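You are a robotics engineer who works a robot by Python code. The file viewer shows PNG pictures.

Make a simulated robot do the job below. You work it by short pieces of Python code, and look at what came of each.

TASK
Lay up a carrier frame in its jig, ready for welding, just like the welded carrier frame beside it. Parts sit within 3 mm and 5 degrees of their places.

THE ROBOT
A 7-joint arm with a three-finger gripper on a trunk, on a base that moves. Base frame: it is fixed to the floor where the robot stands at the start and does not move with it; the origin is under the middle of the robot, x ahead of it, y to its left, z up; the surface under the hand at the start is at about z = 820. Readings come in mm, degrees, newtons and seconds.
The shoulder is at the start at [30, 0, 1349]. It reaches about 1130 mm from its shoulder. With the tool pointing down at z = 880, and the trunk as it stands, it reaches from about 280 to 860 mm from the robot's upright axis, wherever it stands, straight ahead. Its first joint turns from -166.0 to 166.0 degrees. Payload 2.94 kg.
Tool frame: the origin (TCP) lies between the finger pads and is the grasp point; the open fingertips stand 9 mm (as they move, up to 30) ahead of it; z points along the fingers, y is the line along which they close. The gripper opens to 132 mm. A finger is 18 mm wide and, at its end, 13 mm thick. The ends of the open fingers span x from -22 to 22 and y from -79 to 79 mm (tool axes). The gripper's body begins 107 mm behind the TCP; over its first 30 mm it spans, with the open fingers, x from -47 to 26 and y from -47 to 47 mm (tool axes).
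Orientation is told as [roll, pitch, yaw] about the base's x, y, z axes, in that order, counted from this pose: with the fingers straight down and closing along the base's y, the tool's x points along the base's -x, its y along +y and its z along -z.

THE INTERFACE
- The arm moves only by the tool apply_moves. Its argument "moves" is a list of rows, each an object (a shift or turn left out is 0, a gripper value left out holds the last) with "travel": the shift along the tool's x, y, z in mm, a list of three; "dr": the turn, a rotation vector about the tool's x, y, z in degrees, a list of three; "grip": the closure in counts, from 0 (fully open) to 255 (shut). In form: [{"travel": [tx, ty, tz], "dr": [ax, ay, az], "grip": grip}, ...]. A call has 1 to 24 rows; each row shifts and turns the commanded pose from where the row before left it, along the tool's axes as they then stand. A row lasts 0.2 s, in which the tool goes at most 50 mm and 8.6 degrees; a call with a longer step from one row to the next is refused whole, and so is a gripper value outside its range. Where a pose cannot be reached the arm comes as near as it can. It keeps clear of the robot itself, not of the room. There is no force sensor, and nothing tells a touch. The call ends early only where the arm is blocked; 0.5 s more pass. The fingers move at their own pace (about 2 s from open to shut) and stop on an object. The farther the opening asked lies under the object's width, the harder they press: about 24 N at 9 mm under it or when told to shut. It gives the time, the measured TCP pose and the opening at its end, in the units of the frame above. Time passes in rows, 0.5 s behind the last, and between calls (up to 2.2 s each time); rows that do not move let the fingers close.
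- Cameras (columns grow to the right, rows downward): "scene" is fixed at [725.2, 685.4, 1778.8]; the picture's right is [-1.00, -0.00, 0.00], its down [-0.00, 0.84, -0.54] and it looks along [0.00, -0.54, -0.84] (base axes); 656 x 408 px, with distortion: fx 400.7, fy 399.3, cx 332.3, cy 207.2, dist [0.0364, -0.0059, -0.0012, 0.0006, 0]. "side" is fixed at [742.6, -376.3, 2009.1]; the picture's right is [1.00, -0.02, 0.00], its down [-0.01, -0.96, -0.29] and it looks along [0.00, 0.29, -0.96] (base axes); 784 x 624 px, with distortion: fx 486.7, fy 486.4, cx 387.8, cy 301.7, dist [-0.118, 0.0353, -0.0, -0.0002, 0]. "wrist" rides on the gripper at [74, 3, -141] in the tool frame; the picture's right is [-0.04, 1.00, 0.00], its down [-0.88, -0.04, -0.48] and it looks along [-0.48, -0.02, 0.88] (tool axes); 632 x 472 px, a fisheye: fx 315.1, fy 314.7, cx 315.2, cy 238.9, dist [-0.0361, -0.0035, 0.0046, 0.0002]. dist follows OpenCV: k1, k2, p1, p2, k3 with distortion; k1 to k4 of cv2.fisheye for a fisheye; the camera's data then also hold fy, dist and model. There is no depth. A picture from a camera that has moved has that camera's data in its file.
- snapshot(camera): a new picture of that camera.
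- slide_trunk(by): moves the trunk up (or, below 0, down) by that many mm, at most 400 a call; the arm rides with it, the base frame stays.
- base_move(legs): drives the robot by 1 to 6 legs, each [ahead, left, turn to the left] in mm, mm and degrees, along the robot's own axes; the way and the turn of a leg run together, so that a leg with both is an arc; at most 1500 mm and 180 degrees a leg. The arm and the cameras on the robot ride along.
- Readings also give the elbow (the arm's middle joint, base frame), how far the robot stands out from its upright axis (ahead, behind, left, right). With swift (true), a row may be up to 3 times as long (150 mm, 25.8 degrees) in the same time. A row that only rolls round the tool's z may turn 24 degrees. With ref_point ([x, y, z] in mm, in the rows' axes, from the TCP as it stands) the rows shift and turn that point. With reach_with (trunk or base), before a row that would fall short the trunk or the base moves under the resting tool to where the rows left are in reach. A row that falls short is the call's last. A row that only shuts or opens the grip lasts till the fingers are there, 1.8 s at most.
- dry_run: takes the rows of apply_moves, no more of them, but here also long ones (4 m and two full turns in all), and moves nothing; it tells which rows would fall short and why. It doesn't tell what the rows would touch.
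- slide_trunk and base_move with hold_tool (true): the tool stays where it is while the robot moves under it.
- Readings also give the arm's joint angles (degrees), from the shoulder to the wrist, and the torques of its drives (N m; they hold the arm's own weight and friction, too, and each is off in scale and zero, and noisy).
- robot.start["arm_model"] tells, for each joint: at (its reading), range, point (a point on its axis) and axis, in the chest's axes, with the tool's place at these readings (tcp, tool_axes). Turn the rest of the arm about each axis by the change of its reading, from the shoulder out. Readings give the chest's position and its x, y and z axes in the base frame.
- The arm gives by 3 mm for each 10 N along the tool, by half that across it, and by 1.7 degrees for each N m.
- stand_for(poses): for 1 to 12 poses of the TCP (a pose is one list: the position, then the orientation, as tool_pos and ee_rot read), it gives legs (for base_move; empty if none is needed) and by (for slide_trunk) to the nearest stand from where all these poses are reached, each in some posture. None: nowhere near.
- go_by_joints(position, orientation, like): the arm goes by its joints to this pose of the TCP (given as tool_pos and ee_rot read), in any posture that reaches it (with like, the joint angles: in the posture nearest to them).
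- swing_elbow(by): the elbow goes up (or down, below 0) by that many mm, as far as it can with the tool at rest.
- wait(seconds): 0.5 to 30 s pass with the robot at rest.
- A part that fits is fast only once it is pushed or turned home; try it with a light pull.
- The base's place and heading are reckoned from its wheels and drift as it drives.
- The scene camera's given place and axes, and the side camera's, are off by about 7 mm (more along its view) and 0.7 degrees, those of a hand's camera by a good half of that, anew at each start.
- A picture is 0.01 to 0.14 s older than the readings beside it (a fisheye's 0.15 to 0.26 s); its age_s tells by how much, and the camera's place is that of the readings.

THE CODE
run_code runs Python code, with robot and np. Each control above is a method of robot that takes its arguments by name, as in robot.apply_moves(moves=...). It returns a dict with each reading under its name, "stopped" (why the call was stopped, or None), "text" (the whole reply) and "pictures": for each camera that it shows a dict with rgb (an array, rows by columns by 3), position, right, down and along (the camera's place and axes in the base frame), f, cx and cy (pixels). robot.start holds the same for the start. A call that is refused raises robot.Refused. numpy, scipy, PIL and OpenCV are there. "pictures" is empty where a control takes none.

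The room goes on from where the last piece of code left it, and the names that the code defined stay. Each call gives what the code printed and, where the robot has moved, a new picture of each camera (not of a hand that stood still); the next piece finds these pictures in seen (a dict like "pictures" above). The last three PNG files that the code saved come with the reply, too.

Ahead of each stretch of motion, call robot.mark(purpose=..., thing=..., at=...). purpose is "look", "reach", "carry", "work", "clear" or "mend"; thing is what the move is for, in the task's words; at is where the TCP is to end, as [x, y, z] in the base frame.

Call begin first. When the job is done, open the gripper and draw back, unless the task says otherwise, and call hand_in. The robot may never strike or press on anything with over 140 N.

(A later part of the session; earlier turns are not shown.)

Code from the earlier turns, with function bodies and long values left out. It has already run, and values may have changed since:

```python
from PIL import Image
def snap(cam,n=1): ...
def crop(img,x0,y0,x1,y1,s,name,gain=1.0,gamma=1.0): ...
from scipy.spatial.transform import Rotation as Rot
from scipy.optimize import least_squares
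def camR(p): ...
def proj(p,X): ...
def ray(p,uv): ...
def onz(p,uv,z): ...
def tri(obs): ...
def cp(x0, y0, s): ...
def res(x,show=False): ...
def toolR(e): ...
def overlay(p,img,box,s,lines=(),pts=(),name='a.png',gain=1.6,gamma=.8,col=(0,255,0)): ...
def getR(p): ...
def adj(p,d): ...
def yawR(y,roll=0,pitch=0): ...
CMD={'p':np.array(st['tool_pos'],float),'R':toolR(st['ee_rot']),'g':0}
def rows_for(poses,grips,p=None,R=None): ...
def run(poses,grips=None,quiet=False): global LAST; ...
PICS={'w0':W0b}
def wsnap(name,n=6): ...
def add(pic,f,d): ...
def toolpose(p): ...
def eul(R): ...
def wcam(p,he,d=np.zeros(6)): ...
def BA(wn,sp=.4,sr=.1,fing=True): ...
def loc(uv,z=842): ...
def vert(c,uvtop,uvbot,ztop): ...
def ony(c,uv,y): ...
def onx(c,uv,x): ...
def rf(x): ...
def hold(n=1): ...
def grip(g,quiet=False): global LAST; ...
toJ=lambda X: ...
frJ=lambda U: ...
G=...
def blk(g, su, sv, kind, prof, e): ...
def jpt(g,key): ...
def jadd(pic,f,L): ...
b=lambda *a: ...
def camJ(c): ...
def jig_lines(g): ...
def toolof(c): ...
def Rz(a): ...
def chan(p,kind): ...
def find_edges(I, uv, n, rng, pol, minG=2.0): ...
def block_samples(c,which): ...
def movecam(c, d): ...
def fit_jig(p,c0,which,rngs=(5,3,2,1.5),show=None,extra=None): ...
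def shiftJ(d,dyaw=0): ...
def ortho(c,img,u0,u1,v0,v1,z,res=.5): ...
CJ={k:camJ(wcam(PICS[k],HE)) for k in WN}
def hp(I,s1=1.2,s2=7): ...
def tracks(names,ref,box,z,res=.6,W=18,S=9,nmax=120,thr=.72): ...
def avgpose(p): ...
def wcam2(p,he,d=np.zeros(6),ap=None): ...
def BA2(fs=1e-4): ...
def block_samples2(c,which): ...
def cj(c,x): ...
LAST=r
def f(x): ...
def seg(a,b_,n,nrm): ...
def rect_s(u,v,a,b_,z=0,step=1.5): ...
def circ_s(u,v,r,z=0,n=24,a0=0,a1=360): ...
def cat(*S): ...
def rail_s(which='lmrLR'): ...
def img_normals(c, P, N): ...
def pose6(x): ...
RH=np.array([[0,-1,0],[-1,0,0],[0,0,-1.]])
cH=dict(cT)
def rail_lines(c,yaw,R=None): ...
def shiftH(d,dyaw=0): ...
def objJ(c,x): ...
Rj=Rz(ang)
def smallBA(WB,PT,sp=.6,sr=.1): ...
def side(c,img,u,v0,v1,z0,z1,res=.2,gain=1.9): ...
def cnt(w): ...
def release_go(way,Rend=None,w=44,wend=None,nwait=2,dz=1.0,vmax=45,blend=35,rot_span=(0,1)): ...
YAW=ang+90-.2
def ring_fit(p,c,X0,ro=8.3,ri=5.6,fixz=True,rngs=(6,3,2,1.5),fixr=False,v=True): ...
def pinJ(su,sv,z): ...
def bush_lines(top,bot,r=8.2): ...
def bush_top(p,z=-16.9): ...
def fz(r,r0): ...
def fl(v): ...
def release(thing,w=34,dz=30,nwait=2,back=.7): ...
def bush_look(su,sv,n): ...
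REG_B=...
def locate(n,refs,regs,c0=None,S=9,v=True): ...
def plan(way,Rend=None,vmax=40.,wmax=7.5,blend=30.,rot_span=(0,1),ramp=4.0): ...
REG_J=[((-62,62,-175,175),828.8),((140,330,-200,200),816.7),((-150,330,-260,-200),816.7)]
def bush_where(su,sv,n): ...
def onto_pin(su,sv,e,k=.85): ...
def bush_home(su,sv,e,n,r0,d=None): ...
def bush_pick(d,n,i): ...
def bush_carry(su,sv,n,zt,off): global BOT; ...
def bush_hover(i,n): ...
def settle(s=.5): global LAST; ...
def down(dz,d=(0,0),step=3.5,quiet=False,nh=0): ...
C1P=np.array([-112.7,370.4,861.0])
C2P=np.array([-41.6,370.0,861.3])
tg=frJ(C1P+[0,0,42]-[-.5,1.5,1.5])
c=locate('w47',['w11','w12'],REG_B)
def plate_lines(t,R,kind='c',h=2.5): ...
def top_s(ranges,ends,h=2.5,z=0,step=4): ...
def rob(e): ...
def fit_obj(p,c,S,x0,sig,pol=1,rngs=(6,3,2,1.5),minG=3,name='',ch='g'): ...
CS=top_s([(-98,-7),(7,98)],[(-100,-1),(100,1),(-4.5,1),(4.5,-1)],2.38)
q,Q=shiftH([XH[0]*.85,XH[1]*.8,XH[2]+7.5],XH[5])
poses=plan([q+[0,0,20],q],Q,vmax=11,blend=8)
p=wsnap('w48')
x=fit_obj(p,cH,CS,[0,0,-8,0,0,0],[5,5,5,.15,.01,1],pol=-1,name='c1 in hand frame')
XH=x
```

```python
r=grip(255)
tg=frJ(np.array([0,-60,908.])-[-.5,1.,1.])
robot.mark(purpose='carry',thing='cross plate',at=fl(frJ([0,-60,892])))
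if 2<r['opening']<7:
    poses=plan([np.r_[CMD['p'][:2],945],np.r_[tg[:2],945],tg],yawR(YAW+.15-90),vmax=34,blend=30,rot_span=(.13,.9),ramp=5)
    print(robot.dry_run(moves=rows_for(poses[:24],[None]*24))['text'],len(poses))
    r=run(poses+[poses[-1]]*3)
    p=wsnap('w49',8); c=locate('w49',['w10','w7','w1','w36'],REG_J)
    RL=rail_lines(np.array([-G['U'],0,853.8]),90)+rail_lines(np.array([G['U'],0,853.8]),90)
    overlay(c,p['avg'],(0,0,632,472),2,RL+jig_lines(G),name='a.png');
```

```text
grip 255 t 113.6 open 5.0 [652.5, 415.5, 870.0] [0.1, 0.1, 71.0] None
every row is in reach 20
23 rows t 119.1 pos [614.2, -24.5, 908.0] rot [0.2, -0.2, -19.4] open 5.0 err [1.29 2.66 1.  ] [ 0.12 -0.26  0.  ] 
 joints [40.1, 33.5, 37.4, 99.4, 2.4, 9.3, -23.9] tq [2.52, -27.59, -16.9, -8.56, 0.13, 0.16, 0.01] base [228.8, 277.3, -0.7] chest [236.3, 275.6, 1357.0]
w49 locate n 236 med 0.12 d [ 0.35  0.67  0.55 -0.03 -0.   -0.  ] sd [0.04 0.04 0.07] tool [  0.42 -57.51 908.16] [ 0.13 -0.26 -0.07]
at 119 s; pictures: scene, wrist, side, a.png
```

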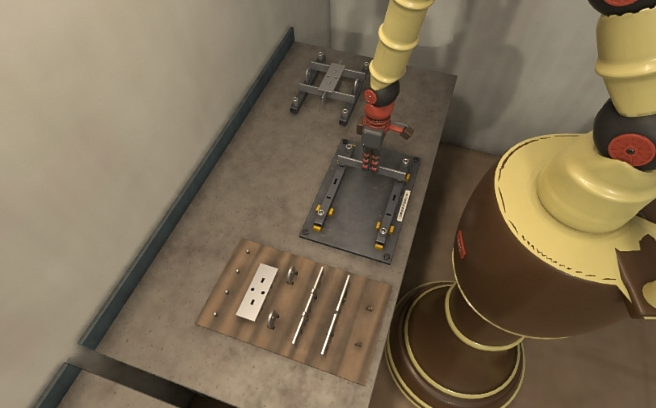

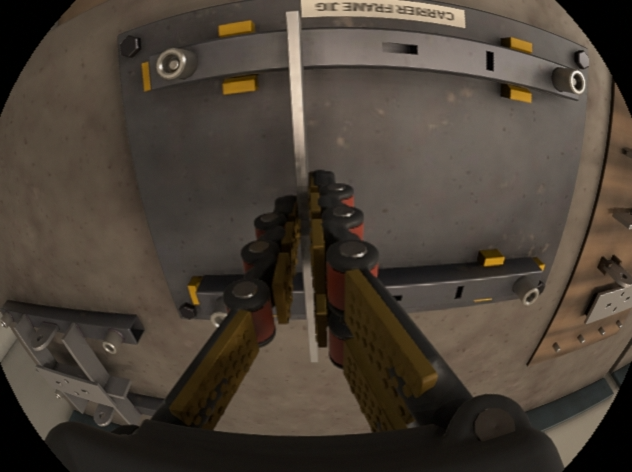

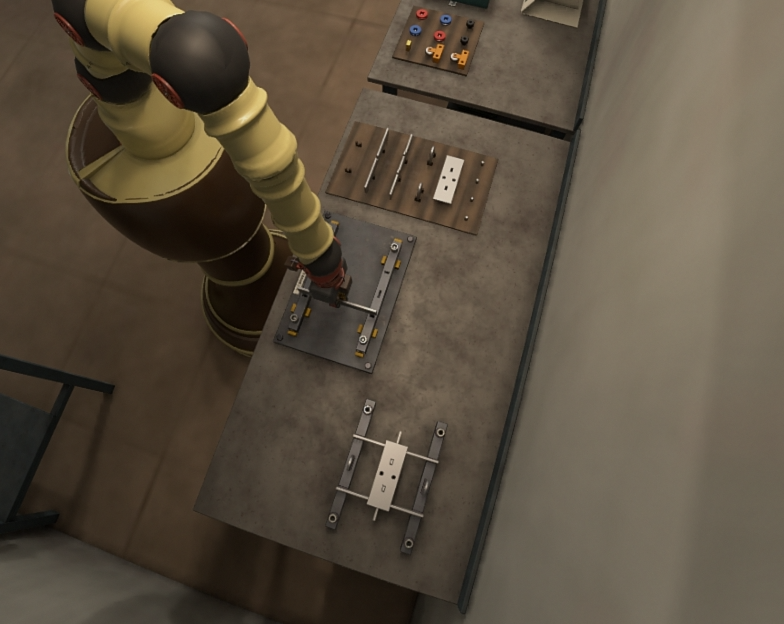

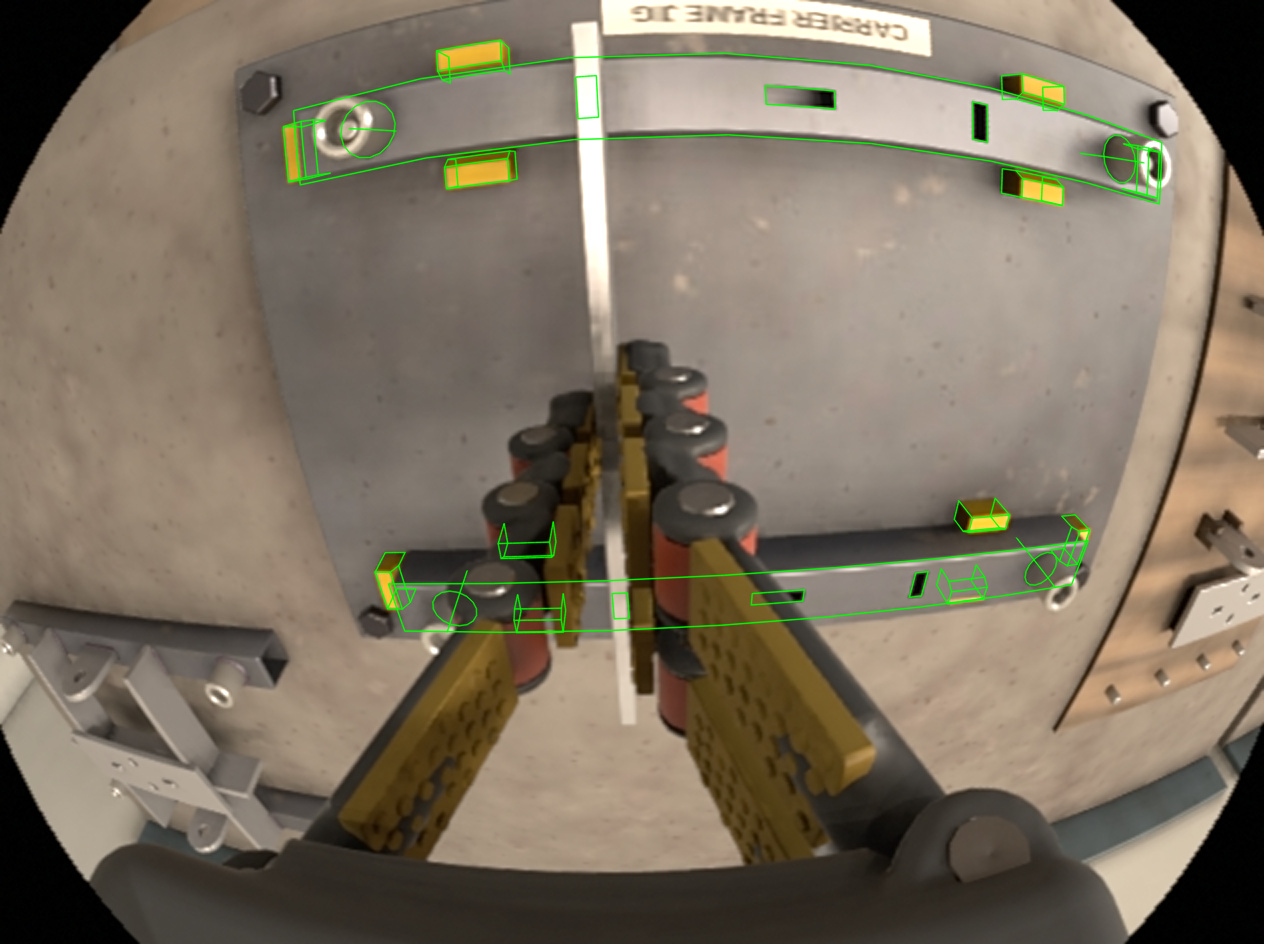

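```python
for n in ['w26','w33','w40','w46']: locate(n,['w10','w7','w1'],REG_J)
def rail_fit(n,su,which,fixz=True):
    return fit_obj(PICS[n],CJ[n],rail_s(which),[su*G['U'],0,853.8,0,0,0],[1,1,.05 if fixz else 2,.01,.01,.15],name='%s rail %+d %s'%(n,su,which),rngs=(2,1.5),minG=6)
for n,su,w in [('w49',-1,'lm'),('w49',1,'lm'),('w46',-1,'l'),('w45',-1,'l'),('w43b',-1,'l'),('w40',-1,'rml'),('w39',-1,'rml'),('w36',-1,'rml'),('w10',-1,'rml'),('w33',1,'rml'),('w32',1,'rml'),('w36',1,'rm'),('w40',1,'rm'),('w43b',1,'lm'),('w46',1,'lm'),('w26',1,'l')]:
    rail_fit(n,su,w)
p=PICS['w49']
CS2=top_s([(-98,-25),(45,98)],[(-100,-1),(100,1)],2.38)
x=fit_obj(p,cH,CS2,[0,-.47,-8.2,0,0,0],[2,1,1,.3,.01,1],pol=-1,name='plate in hand',rngs=(3,2,1.5)); XH=x
A=overlay(cH,p['avg'],(270,0,330,130),8,plate_lines(*pose6(x)),name=None,gain=1.3)
B=overlay(cH,p['avg'],(280,240,340,370),8,plate_lines(*pose6(x))[2:],name=None,gain=1.8)
C=overlay(cH,p['avg'],(270,0,330,130),8,[],name=None,gain=1.8)
Image.fromarray(np.hstack([A,C,B])[:,:]).save('a.png')
print(objJ(CJ['w49'],XH))
```

```text
w26 locate n 124 med 0.10 d [-0.1   1.22  1.23 -0.08 -0.02  0.01] sd [0.08 0.07 0.09] tool [ 86.33 124.69 917.43] [-0.03 -0.24 90.06]
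w33 locate n 206 med 0.12 d [-0.58 -0.56  0.07 -0.03 -0.03  0.04] sd [0.06 0.04 0.05] tool [  88.4  -124.68  913.88] [-0.12 -0.07 90.06]
w40 locate n 293 med 0.08 d [-0.74  0.98 -0.13 -0.11  0.07  0.05] sd [0.06 0.06 0.12] tool [ -88.65 -123.78  914.73] [ 0.03 -0.38 89.97]
w46 locate n 119 med 0.06 d [ 0.49  0.57  0.17  0.01 -0.02 -0.07] sd [0.06 0.1  0.2 ] tool [-89.18 125.54 915.6 ] [-0.26  0.09 89.85]
w49 rail -1 lm fit [-87.66  -0.04 853.8    0.     0.    -0.05] n 46 / 46 med px 0.11
w49 rail +1 lm fit [ 87.87  -0.02 853.8   -0.    -0.    -0.01] n 28 / 46 med px 0.19
w46 rail -1 l fit [-87.9   -0.21 853.8    0.    -0.     0.01] n 18 / 18 med px 0.24
w45 rail -1 l fit [-88.12  -0.11 853.8    0.    -0.     0.02] n 18 / 18 med px 0.29
w43b rail -1 l fit [-88.05  -0.26 853.8    0.    -0.     0.01] n 18 / 18 med px 0.23
w40 rail -1 rml fit [-88.17  -0.55 853.81   0.    -0.    -0.13] n 64 / 64 med px 0.13
w39 rail -1 rml fit [-88.03  -0.59 853.81   0.    -0.     0.02] n 64 / 64 med px 0.12
w36 rail -1 rml fit [-88.07  -0.58 853.8   -0.    -0.     0.07] n 64 / 64 med px 0.16
w10 rail -1 rml fit [-88.02  -0.51 853.83   0.     0.     0.05] n 64 / 64 med px 0.19
w33 rail +1 rml fit [ 87.89  -0.18 853.8   -0.     0.     0.02] n 64 / 64 med px 0.13
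w32 rail +1 rml fit [ 87.91   0.01 853.81   0.     0.     0.14] n 64 / 64 med px 0.13
w36 rail +1 rm fit [ 87.94  -0.09 853.8   -0.     0.     0.06] n 46 / 46 med px 0.18
w40 rail +1 rm fit [ 87.86   0.09 853.8   -0.     0.     0.06] n 46 / 46 med px 0.22
w43b rail +1 lm fit [ 87.94   0.06 853.8   -0.     0.    -0.01] n 46 / 46 med px 0.10
w46 rail +1 lm fit [ 87.98   0.01 853.8   -0.     0.     0.06] n 46 / 46 med px 0.09
w26 rail +1 l fit [ 87.8    0.12 853.8    0.    -0.    -0.  ] n 18 / 18 med px 0.26
plate in hand fit [-0.11 -0.39 -7.72  0.3   0.   -0.08] n 71 / 72 med px 0.17
(array([  0.06, -57.38, 900.43]), array([  0.56,   0.13, -90.15]))
at 119 s; pictures: a.png
```

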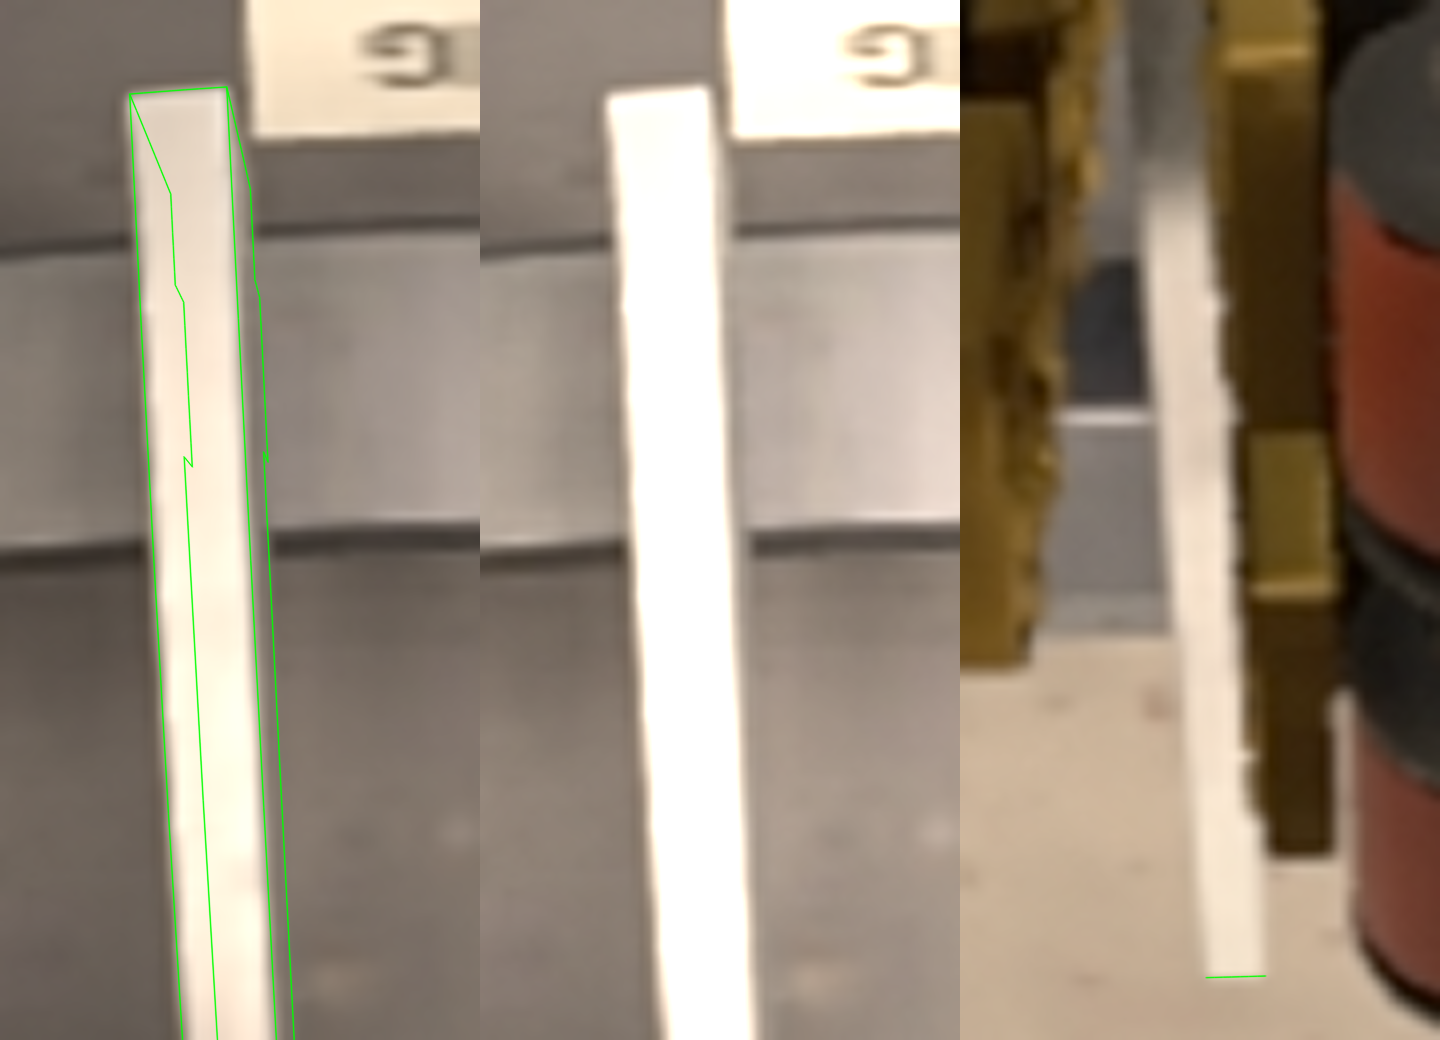

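```python
SL={-1:(np.array([-88.0,-60.3,853.8]),np.array([87.9,-60.,853.8])),1:(np.array([-88.0,59.85,853.8]),np.array([87.9,60.05,853.8]))}
TABS=np.array([[0,-87.7,-38],[0,87.7,-38.]])
def partJ(c,x):
    pt,Rt=toolof(c); t,R=pose6(x); Rh=Rt@RH.T; return pt+Rh@t,Rh@R
def report(c,x,P,Tg):
    t,R=partJ(c,x); W=P@R.T+t; E=W-np.array(Tg); print('points minus targets',E.round(2).tolist(),'lean',np.degrees(R[:2,2]))
    return W,R
def correct(c,x,P,Tg,h,k=1.,kr=1.,tilt=0.):
    t,R=partJ(c,x); W=P@R.T+t; Tg=np.array(Tg); a=W[1]-W[0]; b_=Tg[1]-Tg[0]
    dy=np.degrees(np.arctan2(np.cross(a,b_)[2],a[:2]@b_[:2]))*kr
    rv=np.cross(R[:,2],[0,0,1.])*tilt; Q=Rz(dy)@Rot.from_rotvec(rv).as_matrix()
    m=W.mean(0); pt,_=toolof(c); d=(Tg.mean(0)+[0,0,h]-m)*[k,k,1]; d=d+(Q@(pt-m)-(pt-m))
    print('move',d,'yaw %.2f'%dy,'tilt',np.degrees(rv))
    return CMD['p']+Rj@d,Rj@Q@Rj.T@CMD['R']
def glide(q,Q,n=3,nh=2):
    p0,Ra=CMD['p'].copy(),CMD['R'].copy(); rv=Rot.from_matrix(Ra.T@Q).as_rotvec()
    return run([(p0+(q-p0)*[min(1,1.5*t),min(1,1.5*t),t],Ra@Rot.from_rotvec(rv*min(1,1.5*t)).as_matrix()) for t in (np.arange(n)+1)/n]+[(q,Q)]*nh)
REFJ=['w10','w7','w1','w36']
def look(n,S,x,sig=(1,.5,.5,.2,.01,.5),refs=None):
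    p=wsnap(n,8); c=locate(n,refs or REFJ,REG_J); x=fit_obj(p,cH,S,x,sig,pol=-1,name='part in hand',rngs=(2,1.5)); return c,x
report(CJ['w49'],XH,TABS,SL[-1])
q,Q=correct(CJ['w49'],XH,TABS,SL[-1],2.0,tilt=.6); r=glide(q,Q)
c,XH=look('w50',CS2,XH); report(c,XH,TABS,SL[-1]);
rail_fit('w50',-1,'lm'); rail_fit('w50',1,'l')
overlay(c,PICS['w50']['avg'],(265,0,335,100),10,RL[1:4],name='a.png',gain=1.5);
```

```text
points minus targets [[0.74, 3.24, 7.77], [0.23, 2.47, 9.49]] lean [-0.56 -0.13]
move [-0.21 -2.79 -6.63] yaw 0.25 tilt [-0.08  0.34  0.  ]
5 rows t 120.2 pos [612.4, -28.1, 901.6] rot [0.1, 0.3, -19.4] open 5.0 err [0.61 1.62 1.23] [ 0.16 -0.09 -0.25] 
 joints [40.4, 34.7, 37.3, 98.5, 0.4, 9.6, -22.2] tq [1.93, -28.38, -16.73, -8.18, -0.02, 0.12, 0.07] base [228.8, 277.3, -0.7] chest [236.3, 275.3, 1357.0]
w50 locate n 239 med 0.11 d [ 0.11  0.79 -0.15 -0.01  0.05  0.07] sd [0.03 0.04 0.06] tool [ -0.49 -61.1  900.57] [ 0.04  0.34 -0.02]
part in hand fit [-0.07 -0.45 -7.81  0.37  0.   -0.1 ] n 71 / 72 med px 0.17
points minus targets [[-0.66, -0.51, 0.92], [-1.16, -1.19, 1.02]] lean [-0.03 -0.04]
w50 rail -1 lm fit [-87.64  -0.2  853.8   -0.     0.    -0.03] n 46 / 46 med px 0.14
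w50 rail +1 l fit [ 87.77  -0.01 853.8   -0.     0.    -0.  ] n 18 / 18 med px 0.14
at 120 s; pictures: scene, wrist, side, a.png
```

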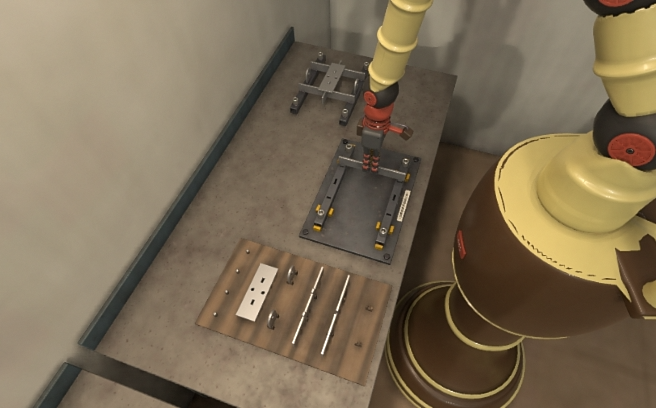

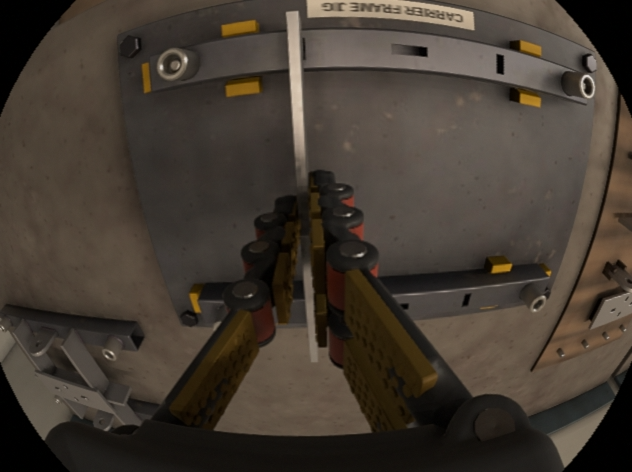

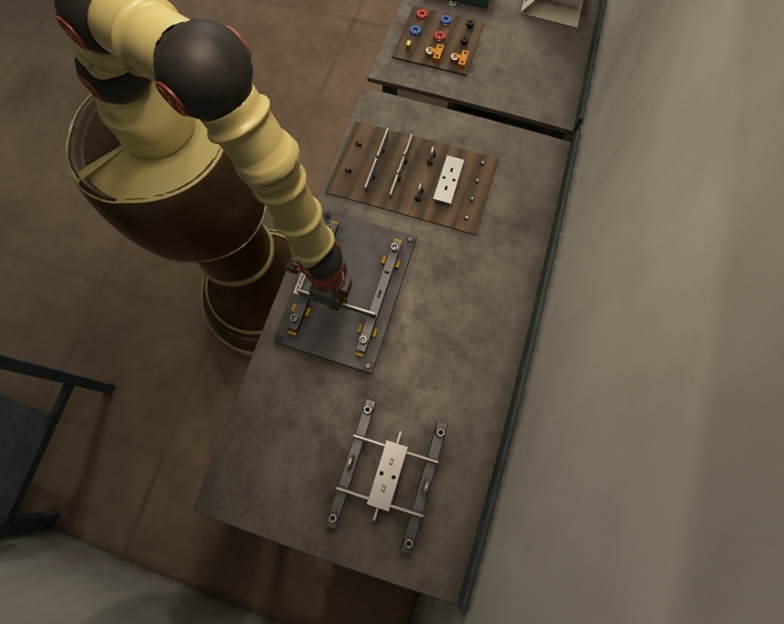

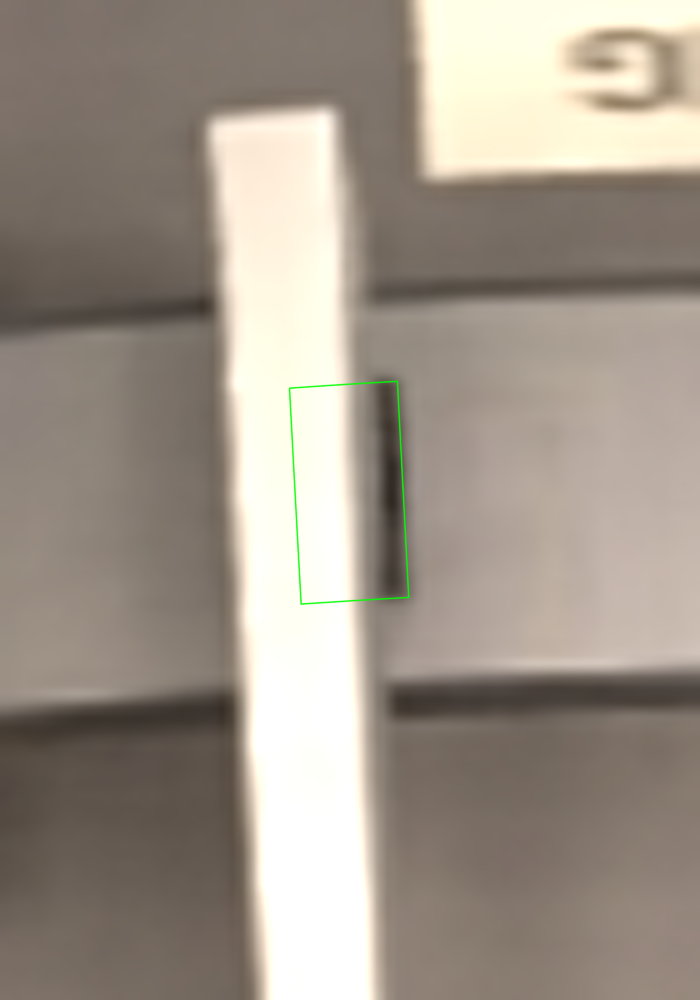

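```python
SL={-1:(np.array([-87.7,-60.2,853.8]),np.array([87.8,-60.,853.8])),1:(np.array([-87.7,59.85,853.8]),np.array([87.8,60.0,853.8]))}
q,Q=correct(c,XH,TABS,SL[-1],1.0,k=.8,kr=1.); r=glide(q,Q,n=1,nh=2)
c,XH=look('w51',CS2,XH); report(c,XH,TABS,SL[-1]);
overlay(c,PICS['w51']['avg'],(265,0,335,100),10,RL[1:4],name='a.png',gain=1.5);
```

```text
move [0.81 0.72 0.03] yaw 0.19 tilt [-0.  0.  0.]
3 rows t 120.9 pos [612.7, -28.4, 900.2] rot [0.1, 0.3, -18.9] open 5.0 err [-0.1   0.91 -0.2 ] [ 0.16 -0.09  0.06] 
 joints [40.3, 34.8, 37.2, 98.4, 0.3, 9.7, -22.6] tq [2.18, -29.02, -16.57, -8.01, 0.15, 0.05, -0.02] base [228.8, 277.3, -0.7] chest [236.4, 275.3, 1357.0]
w51 locate n 236 med 0.11 d [ 0.07  1.13  0.2  -0.02  0.11  0.05] sd [0.03 0.04 0.05] tool [  0.54 -60.88 900.15] [0.07 0.42 0.47]
part in hand fit [-0.06 -0.51 -7.88  0.44  0.   -0.1 ] n 72 / 72 med px 0.20
points minus targets [[-0.01, -1.13, 0.45], [-0.11, -0.19, 0.5]] lean [-0.02 -0.07]
at 121 s; pictures: scene, wrist, side, a.png
```

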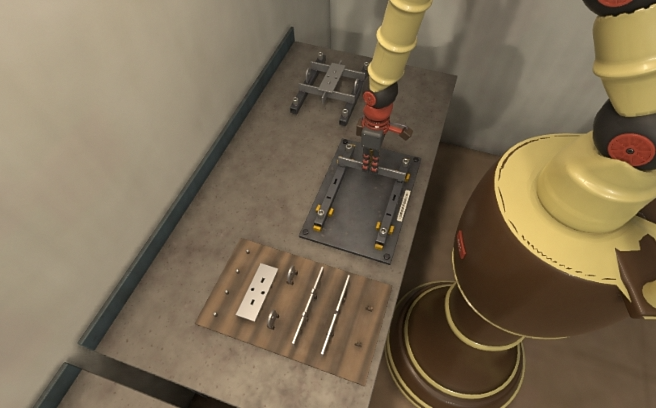

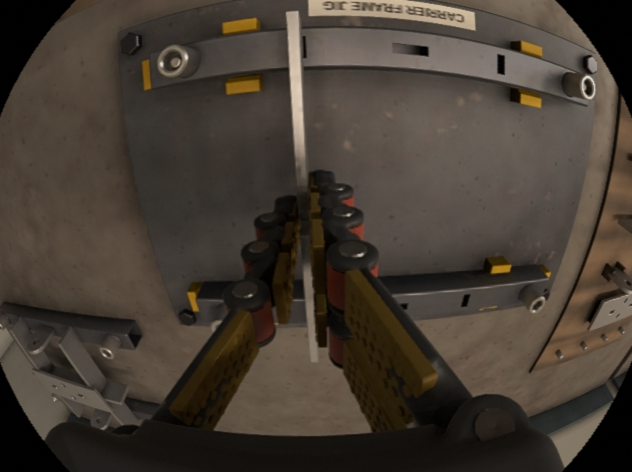

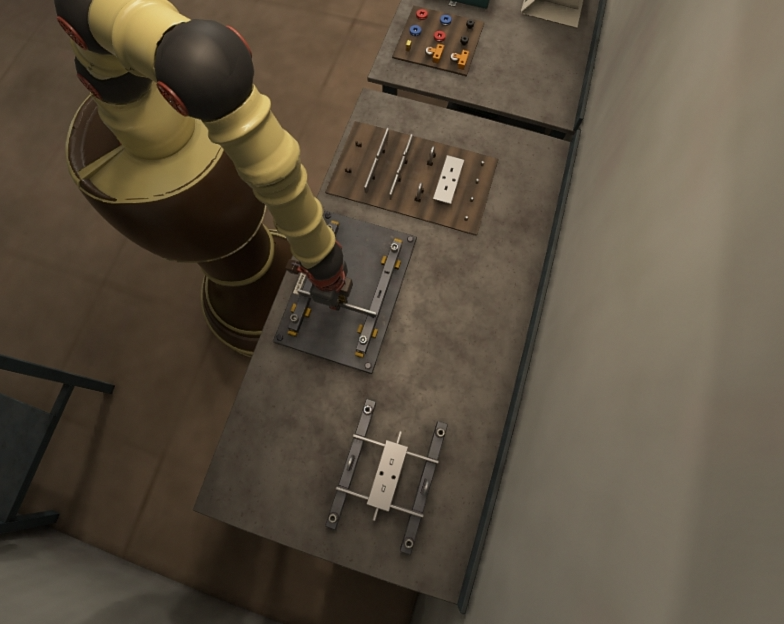

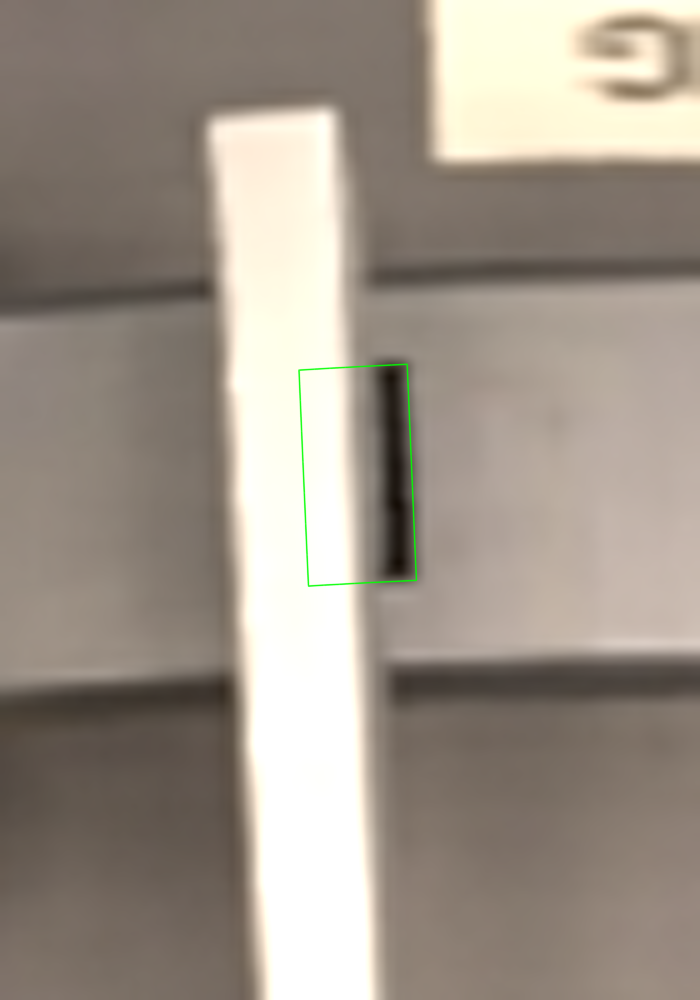

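```python
r0=LAST
q,Q=correct(c,XH,TABS,SL[-1],0.7,k=1.1,kr=.7)
r=run([(q,Q),(q,Q),(q+[0,0,-1.2],Q),(q+[0,0,-2.5],Q),(q+[0,0,-3.7],Q),(q+[0,0,-3.7],Q)]); print('fz',fz(r,r0))
c,XH=look('w52',CS2,XH); report(c,XH,TABS,SL[-1]);
overlay(c,PICS['w52']['avg'],(265,0,335,100),10,RL[1:4],name='a.png',gain=1.5);
```

```text
move [0.06 0.73 0.23] yaw -0.21 tilt [-0.  0.  0.]
6 rows t 122.2 pos [613.5, -27.8, 897.5] rot [0.1, 0.4, -18.9] open 5.0 err [0.4  0.85 0.58] [0.19 0.   0.27] 
 joints [40.3, 35.2, 37.2, 98.0, -0.1, 9.9, -22.1] tq [1.91, -26.27, -15.7, -8.17, 0.06, 0.12, 0.0] base [228.8, 277.3, -0.7] chest [236.3, 275.5, 1357.1]
fz 5.991086787390047
w52 locate n 226 med 0.10 d [ 0.45  0.6   0.31 -0.    0.14  0.05] sd [0.03 0.04 0.06] tool [  0.51 -60.87 898.04] [0.09 0.58 0.46]
part in hand fit [-0.09 -0.55 -7.94  0.5   0.   -0.12] n 71 / 72 med px 0.21
points minus targets [[-0.17, -1.03, -1.56], [-0.28, -0.19, -1.81]] lean [ 0.08 -0.09]
at 122 s; pictures: scene, wrist, side, a.png
```

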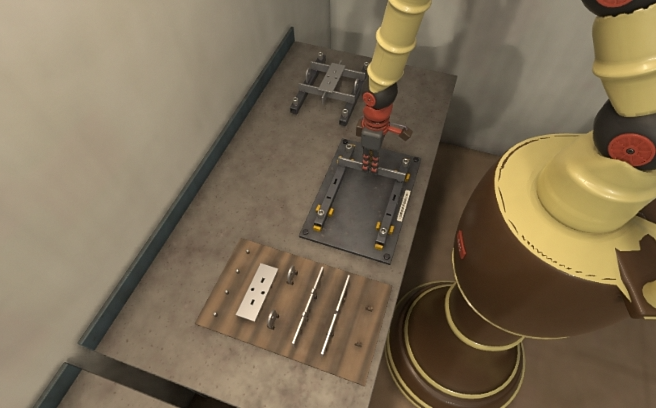

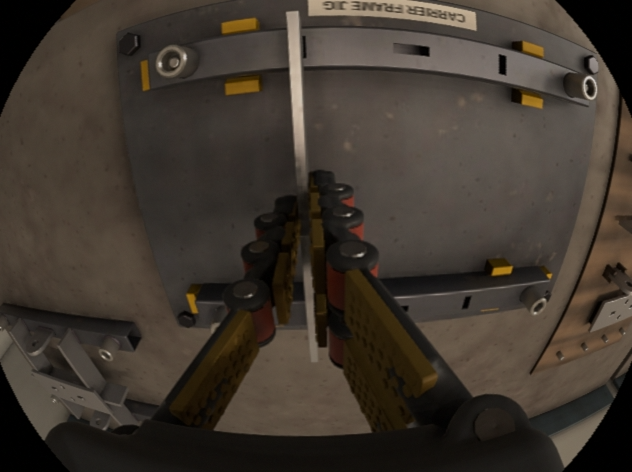

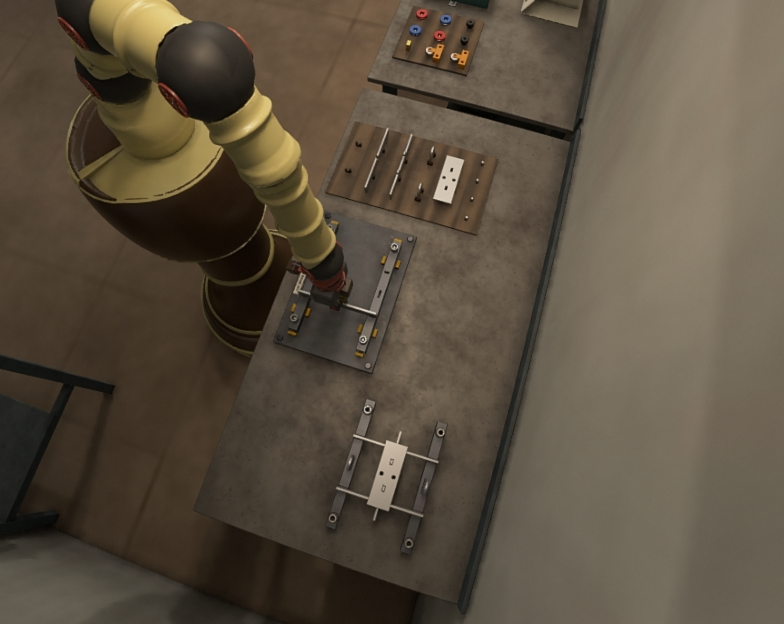

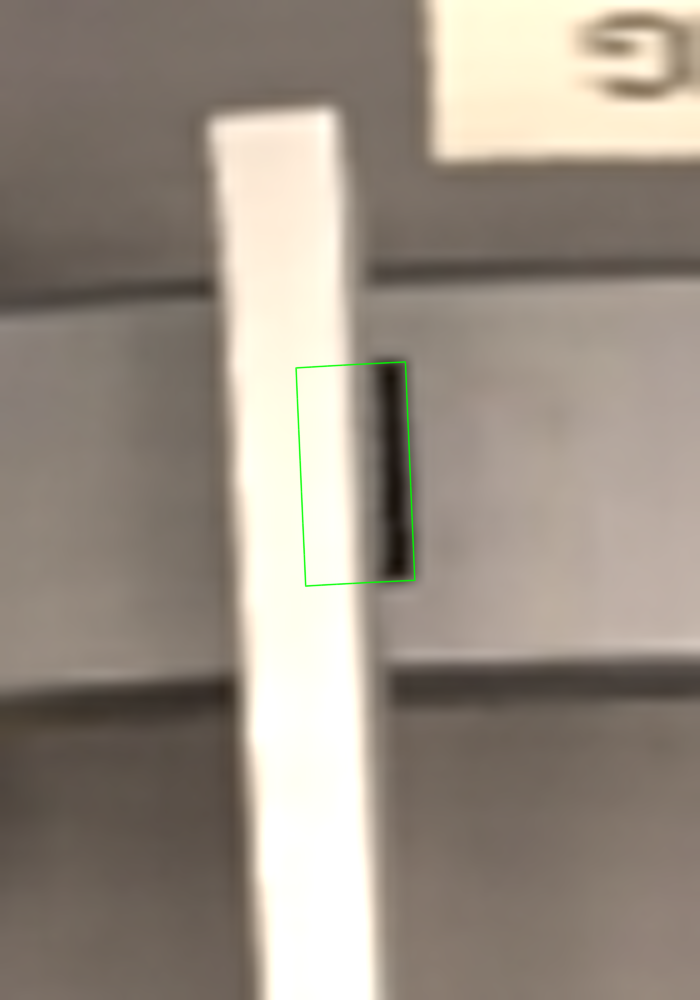

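```python
q,Q=shiftJ([0.1,1.15,0],-.55); r=glide(q,Q,n=3,nh=2); print('fz',fz(r,r0))
c,XH=look('w53',CS2,XH); report(c,XH,TABS,SL[-1]);
overlay(c,PICS['w53']['avg'],(265,0,335,100),10,RL[1:4],name='a.png',gain=1.5);
```

```text
5 rows t 123.3 pos [613.1, -27.0, 897.1] rot [0.3, 0.0, -19.4] open 5.0 err [-0.47  0.6   0.18] [ 0.24 -0.45  0.32] 
 joints [40.4, 35.1, 37.5, 98.2, 2.0, 9.2, -23.8] tq [2.29, -28.37, -16.45, -7.72, 0.09, 0.38, 0.04] base [228.8, 277.3, -0.7] chest [236.6, 275.2, 1357.0]
fz 1.4198942158798045
w53 locate n 232 med 0.11 d [ 0.2   0.97 -0.01 -0.06  0.1   0.03] sd [0.04 0.04 0.06] tool [  0.14 -59.82 896.43] [ 0.27  0.18 -0.01]
part in hand fit [-0.2  -0.6  -8.05  0.54  0.   -0.05] n 71 / 72 med px 0.17
points minus targets [[-0.24, 0.88, -3.97], [-0.34, 0.5, -2.86]] lean [-0.37 -0.27]
at 123 s; pictures: scene, wrist, side, a.png
```

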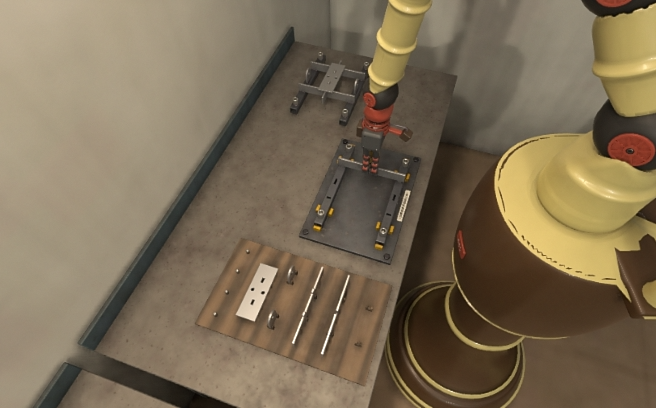

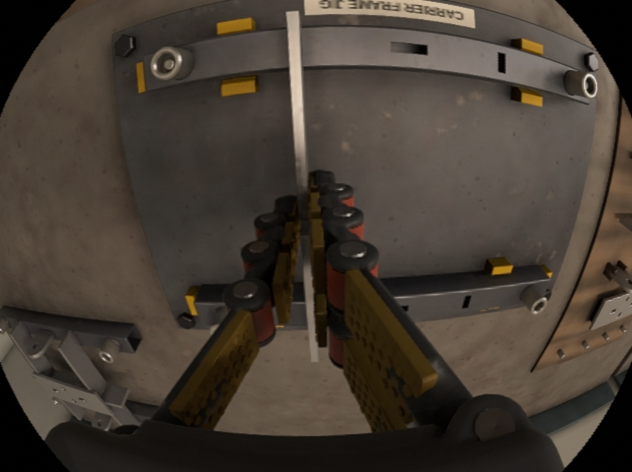

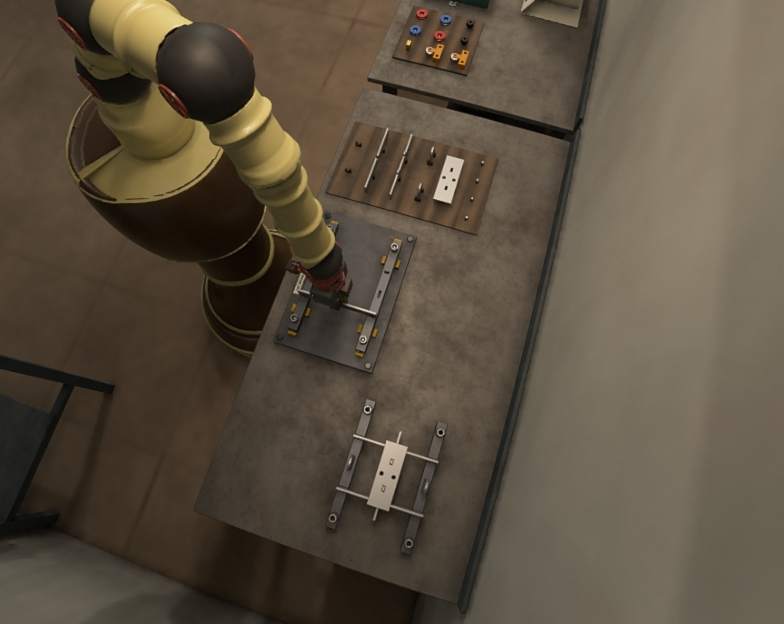

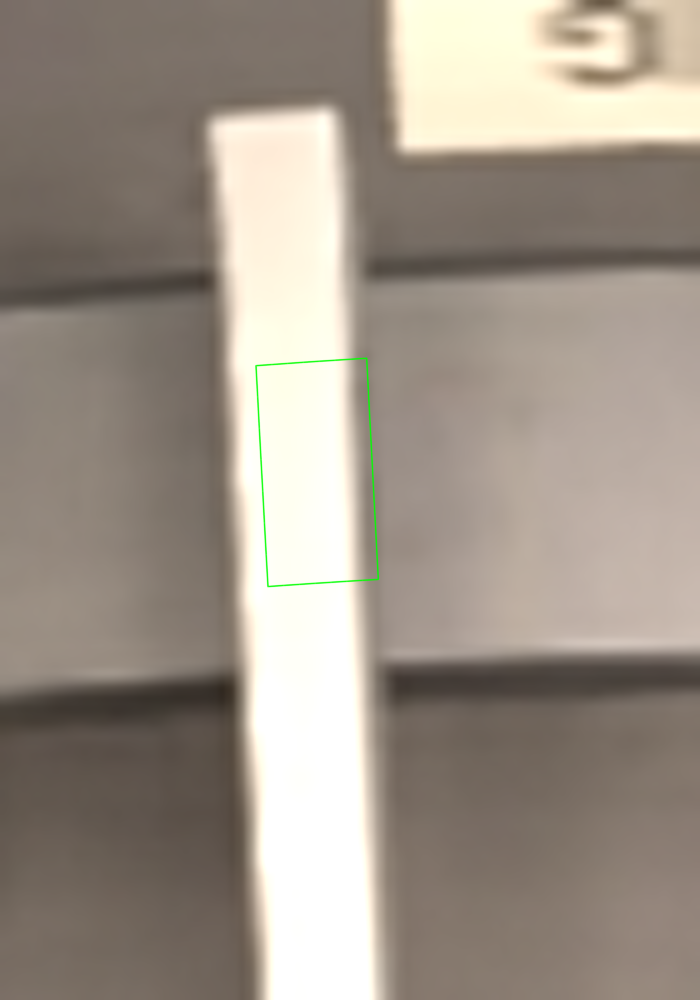

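```python
r=down(5.3,(0,-.4),step=2,nh=1); print('fz',fz(r,r0))
c,XH=look('w54',CS2,XH); report(c,XH,TABS,SL[-1]);
```

```text
4 rows t 124.3 pos [613.4, -26.8, 889.3] rot [0.3, 0.0, -19.4] open 5.0 err [-0.04  1.17 -2.32] [ 0.24 -0.45  0.32] 
 joints [40.4, 35.8, 37.7, 97.7, 2.1, 8.8, -23.9] tq [1.7, -28.06, -16.96, -8.41, 0.02, 0.18, 0.06] base [228.8, 277.3, -0.7] chest [236.5, 275.2, 1357.0]
fz 2.096218599445361
w54 locate n 232 med 0.10 d [ 0.01  0.75  1.1  -0.    0.13  0.02] sd [0.04 0.03 0.05] tool [  0.04 -59.8  891.61] [ 0.26  0.19 -0.03]
part in hand fit [-0.19 -0.64 -8.1   0.59  0.   -0.06] n 72 / 72 med px 0.19
points minus targets [[-0.36, 0.94, -8.89], [-0.47, 0.45, -7.69]] lean [-0.39 -0.26]
at 124 s; pictures: scene, wrist, side
```

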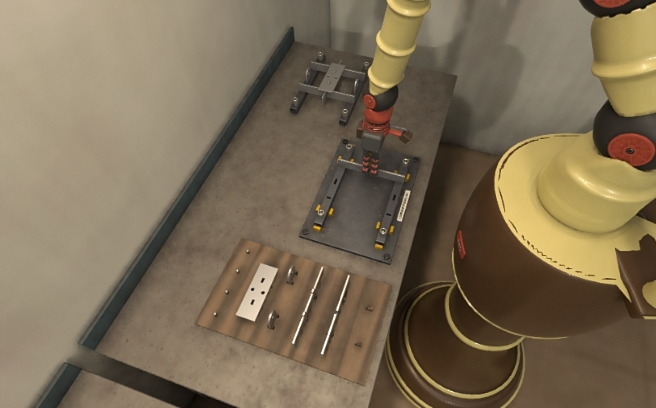

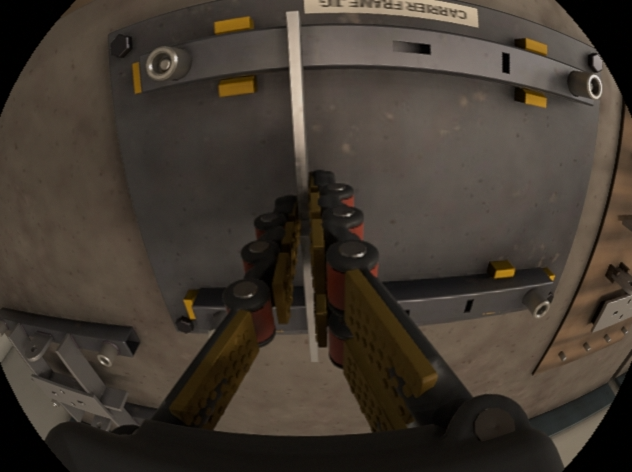

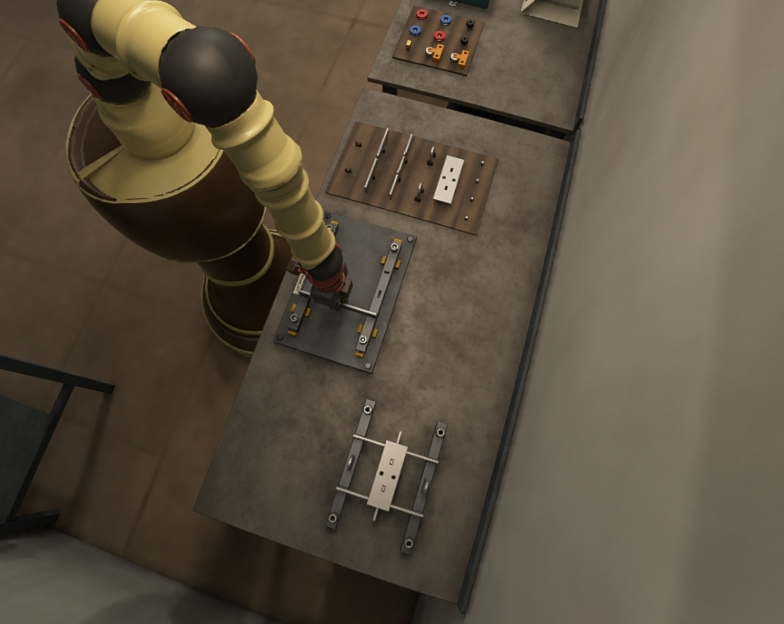

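```python
release('cross plate',w=24,dz=38,back=0,nwait=2)
p=wsnap('w55',8); c=locate('w55',REFJ,REG_J)
X_R=fit_obj(p,c,CS,[0,-60,883.8,0,0,-90],[2,2,3,.05,.01,1],pol=-1,name='right cross plate in J',rngs=(4,2,1.5))
overlay(c,p['avg'],(230,0,400,380),3,plate_lines(*pose6(X_R))+RL[1:4],name='a.png',gain=1.5);
```

```text
5 rows t 126.2 pos [613.6, -28.1, 929.6] rot [0.3, 0.1, -19.6] open 23.6 err [ 0.16 -0.13 -0.02] [ 0.28 -0.35  0.12] 
 joints [40.3, 31.3, 36.5, 100.5, 1.5, 11.6, -22.9] tq [1.7, -25.86, -16.06, -8.63, -0.03, 0.21, 0.07] base [228.8, 277.3, -0.7] chest [235.8, 275.7, 1357.1]
w55 locate n 243 med 0.12 d [ 0.28  1.07 -1.94 -0.07  0.01 -0.  ] sd [0.05 0.05 0.07] tool [  1.25 -59.95 926.76] [ 0.21  0.13 -0.3 ]
right cross plate in J fit [ -0.22 -59.72 883.42   0.06  -0.   -90.37] n 98 / 108 med px 0.19
at 126 s; pictures: scene, wrist, side, a.png
```

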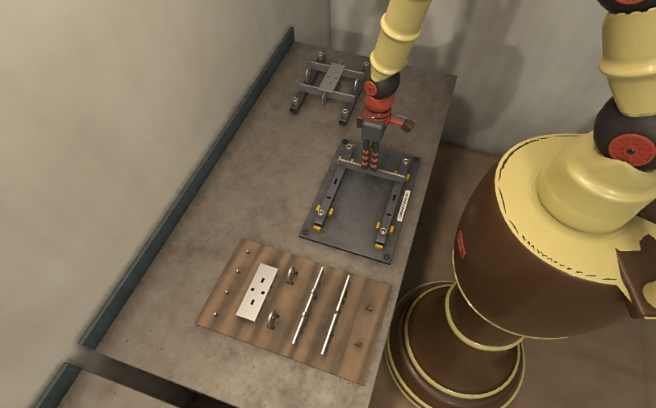

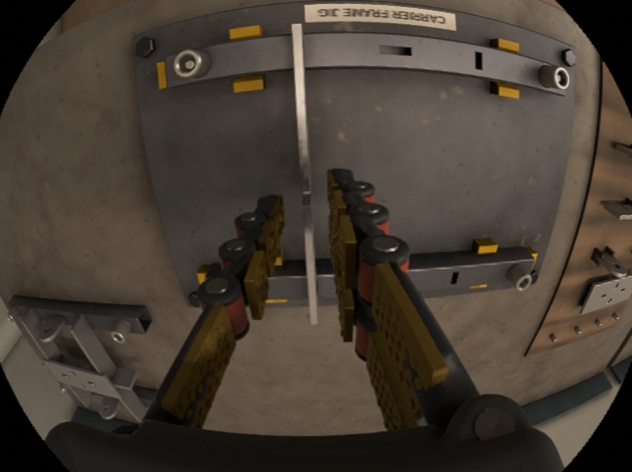

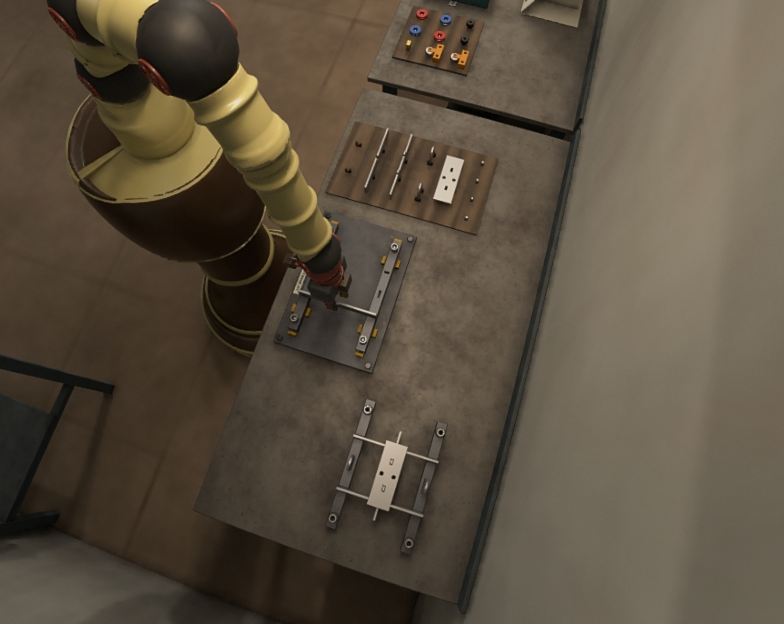

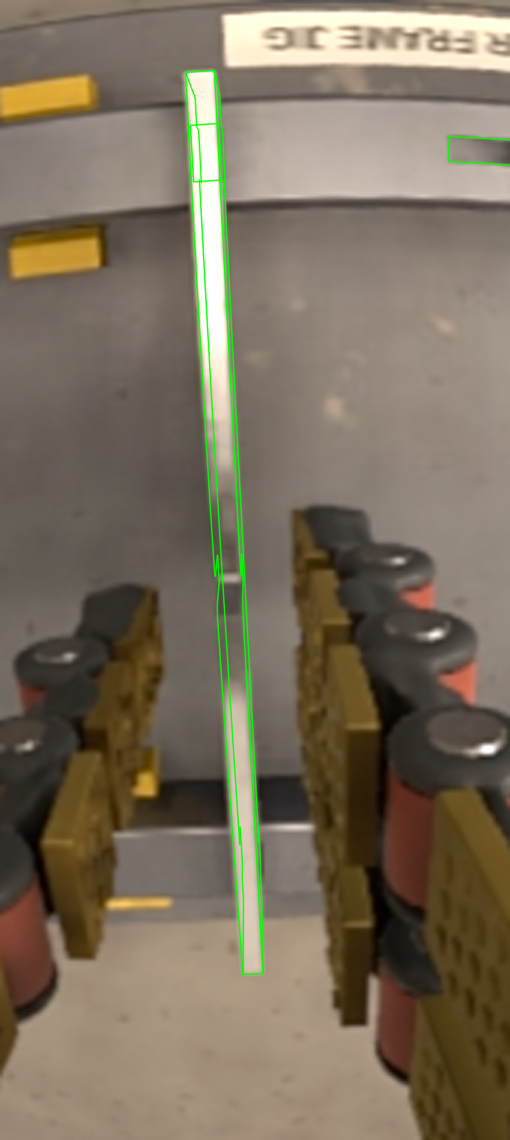

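```python
C2P=np.array([-41.5,370.0,861.7])
tg=frJ(C2P+[0,0,41]-[-1.8,2.,1.])
robot.mark(purpose='reach',thing='second cross plate',at=fl(frJ(C2P+[0,0,8])))
poses=plan([np.r_[frJ([-3,-20,0])[:2],942],tg+[0,-5,36],tg],yawR(YAW+.15),vmax=38,blend=30,rot_span=(.05,.88),ramp=5); r=run(poses+[poses[-1]]*3,cnt(26))
p=wsnap('w56'); x=fit_obj(p,cH,CS,[0,0,-41,0,0,0],[5,5,5,.15,.01,1],pol=-1,name='c2 in hand frame'); XH=x
overlay(cH,p['avg'],(230,0,380,380),3,plate_lines(*pose6(x)),name='a.png',gain=1.3);
```

```text
22 rows t 131.4 pos [716.5, 391.1, 902.5] rot [-0.3, -0.1, 70.6] open 26.1 err [-0.64  0.18  0.8 ] [-0.01 -0.32  0.  ] 
 joints [-14.9, 32.4, 39.0, 97.9, -0.6, 10.0, -56.1] tq [1.87, -27.0, -16.2, -8.16, -0.03, 0.04, 0.08] base [228.8, 277.3, -0.7] chest [237.4, 280.7, 1350.0]
c2 in hand frame fit [ -0.42  -1.28 -41.34  -0.     0.     0.  ] n 108 / 108 med px 0.14
at 131 s; pictures: scene, wrist, side, a.png
```

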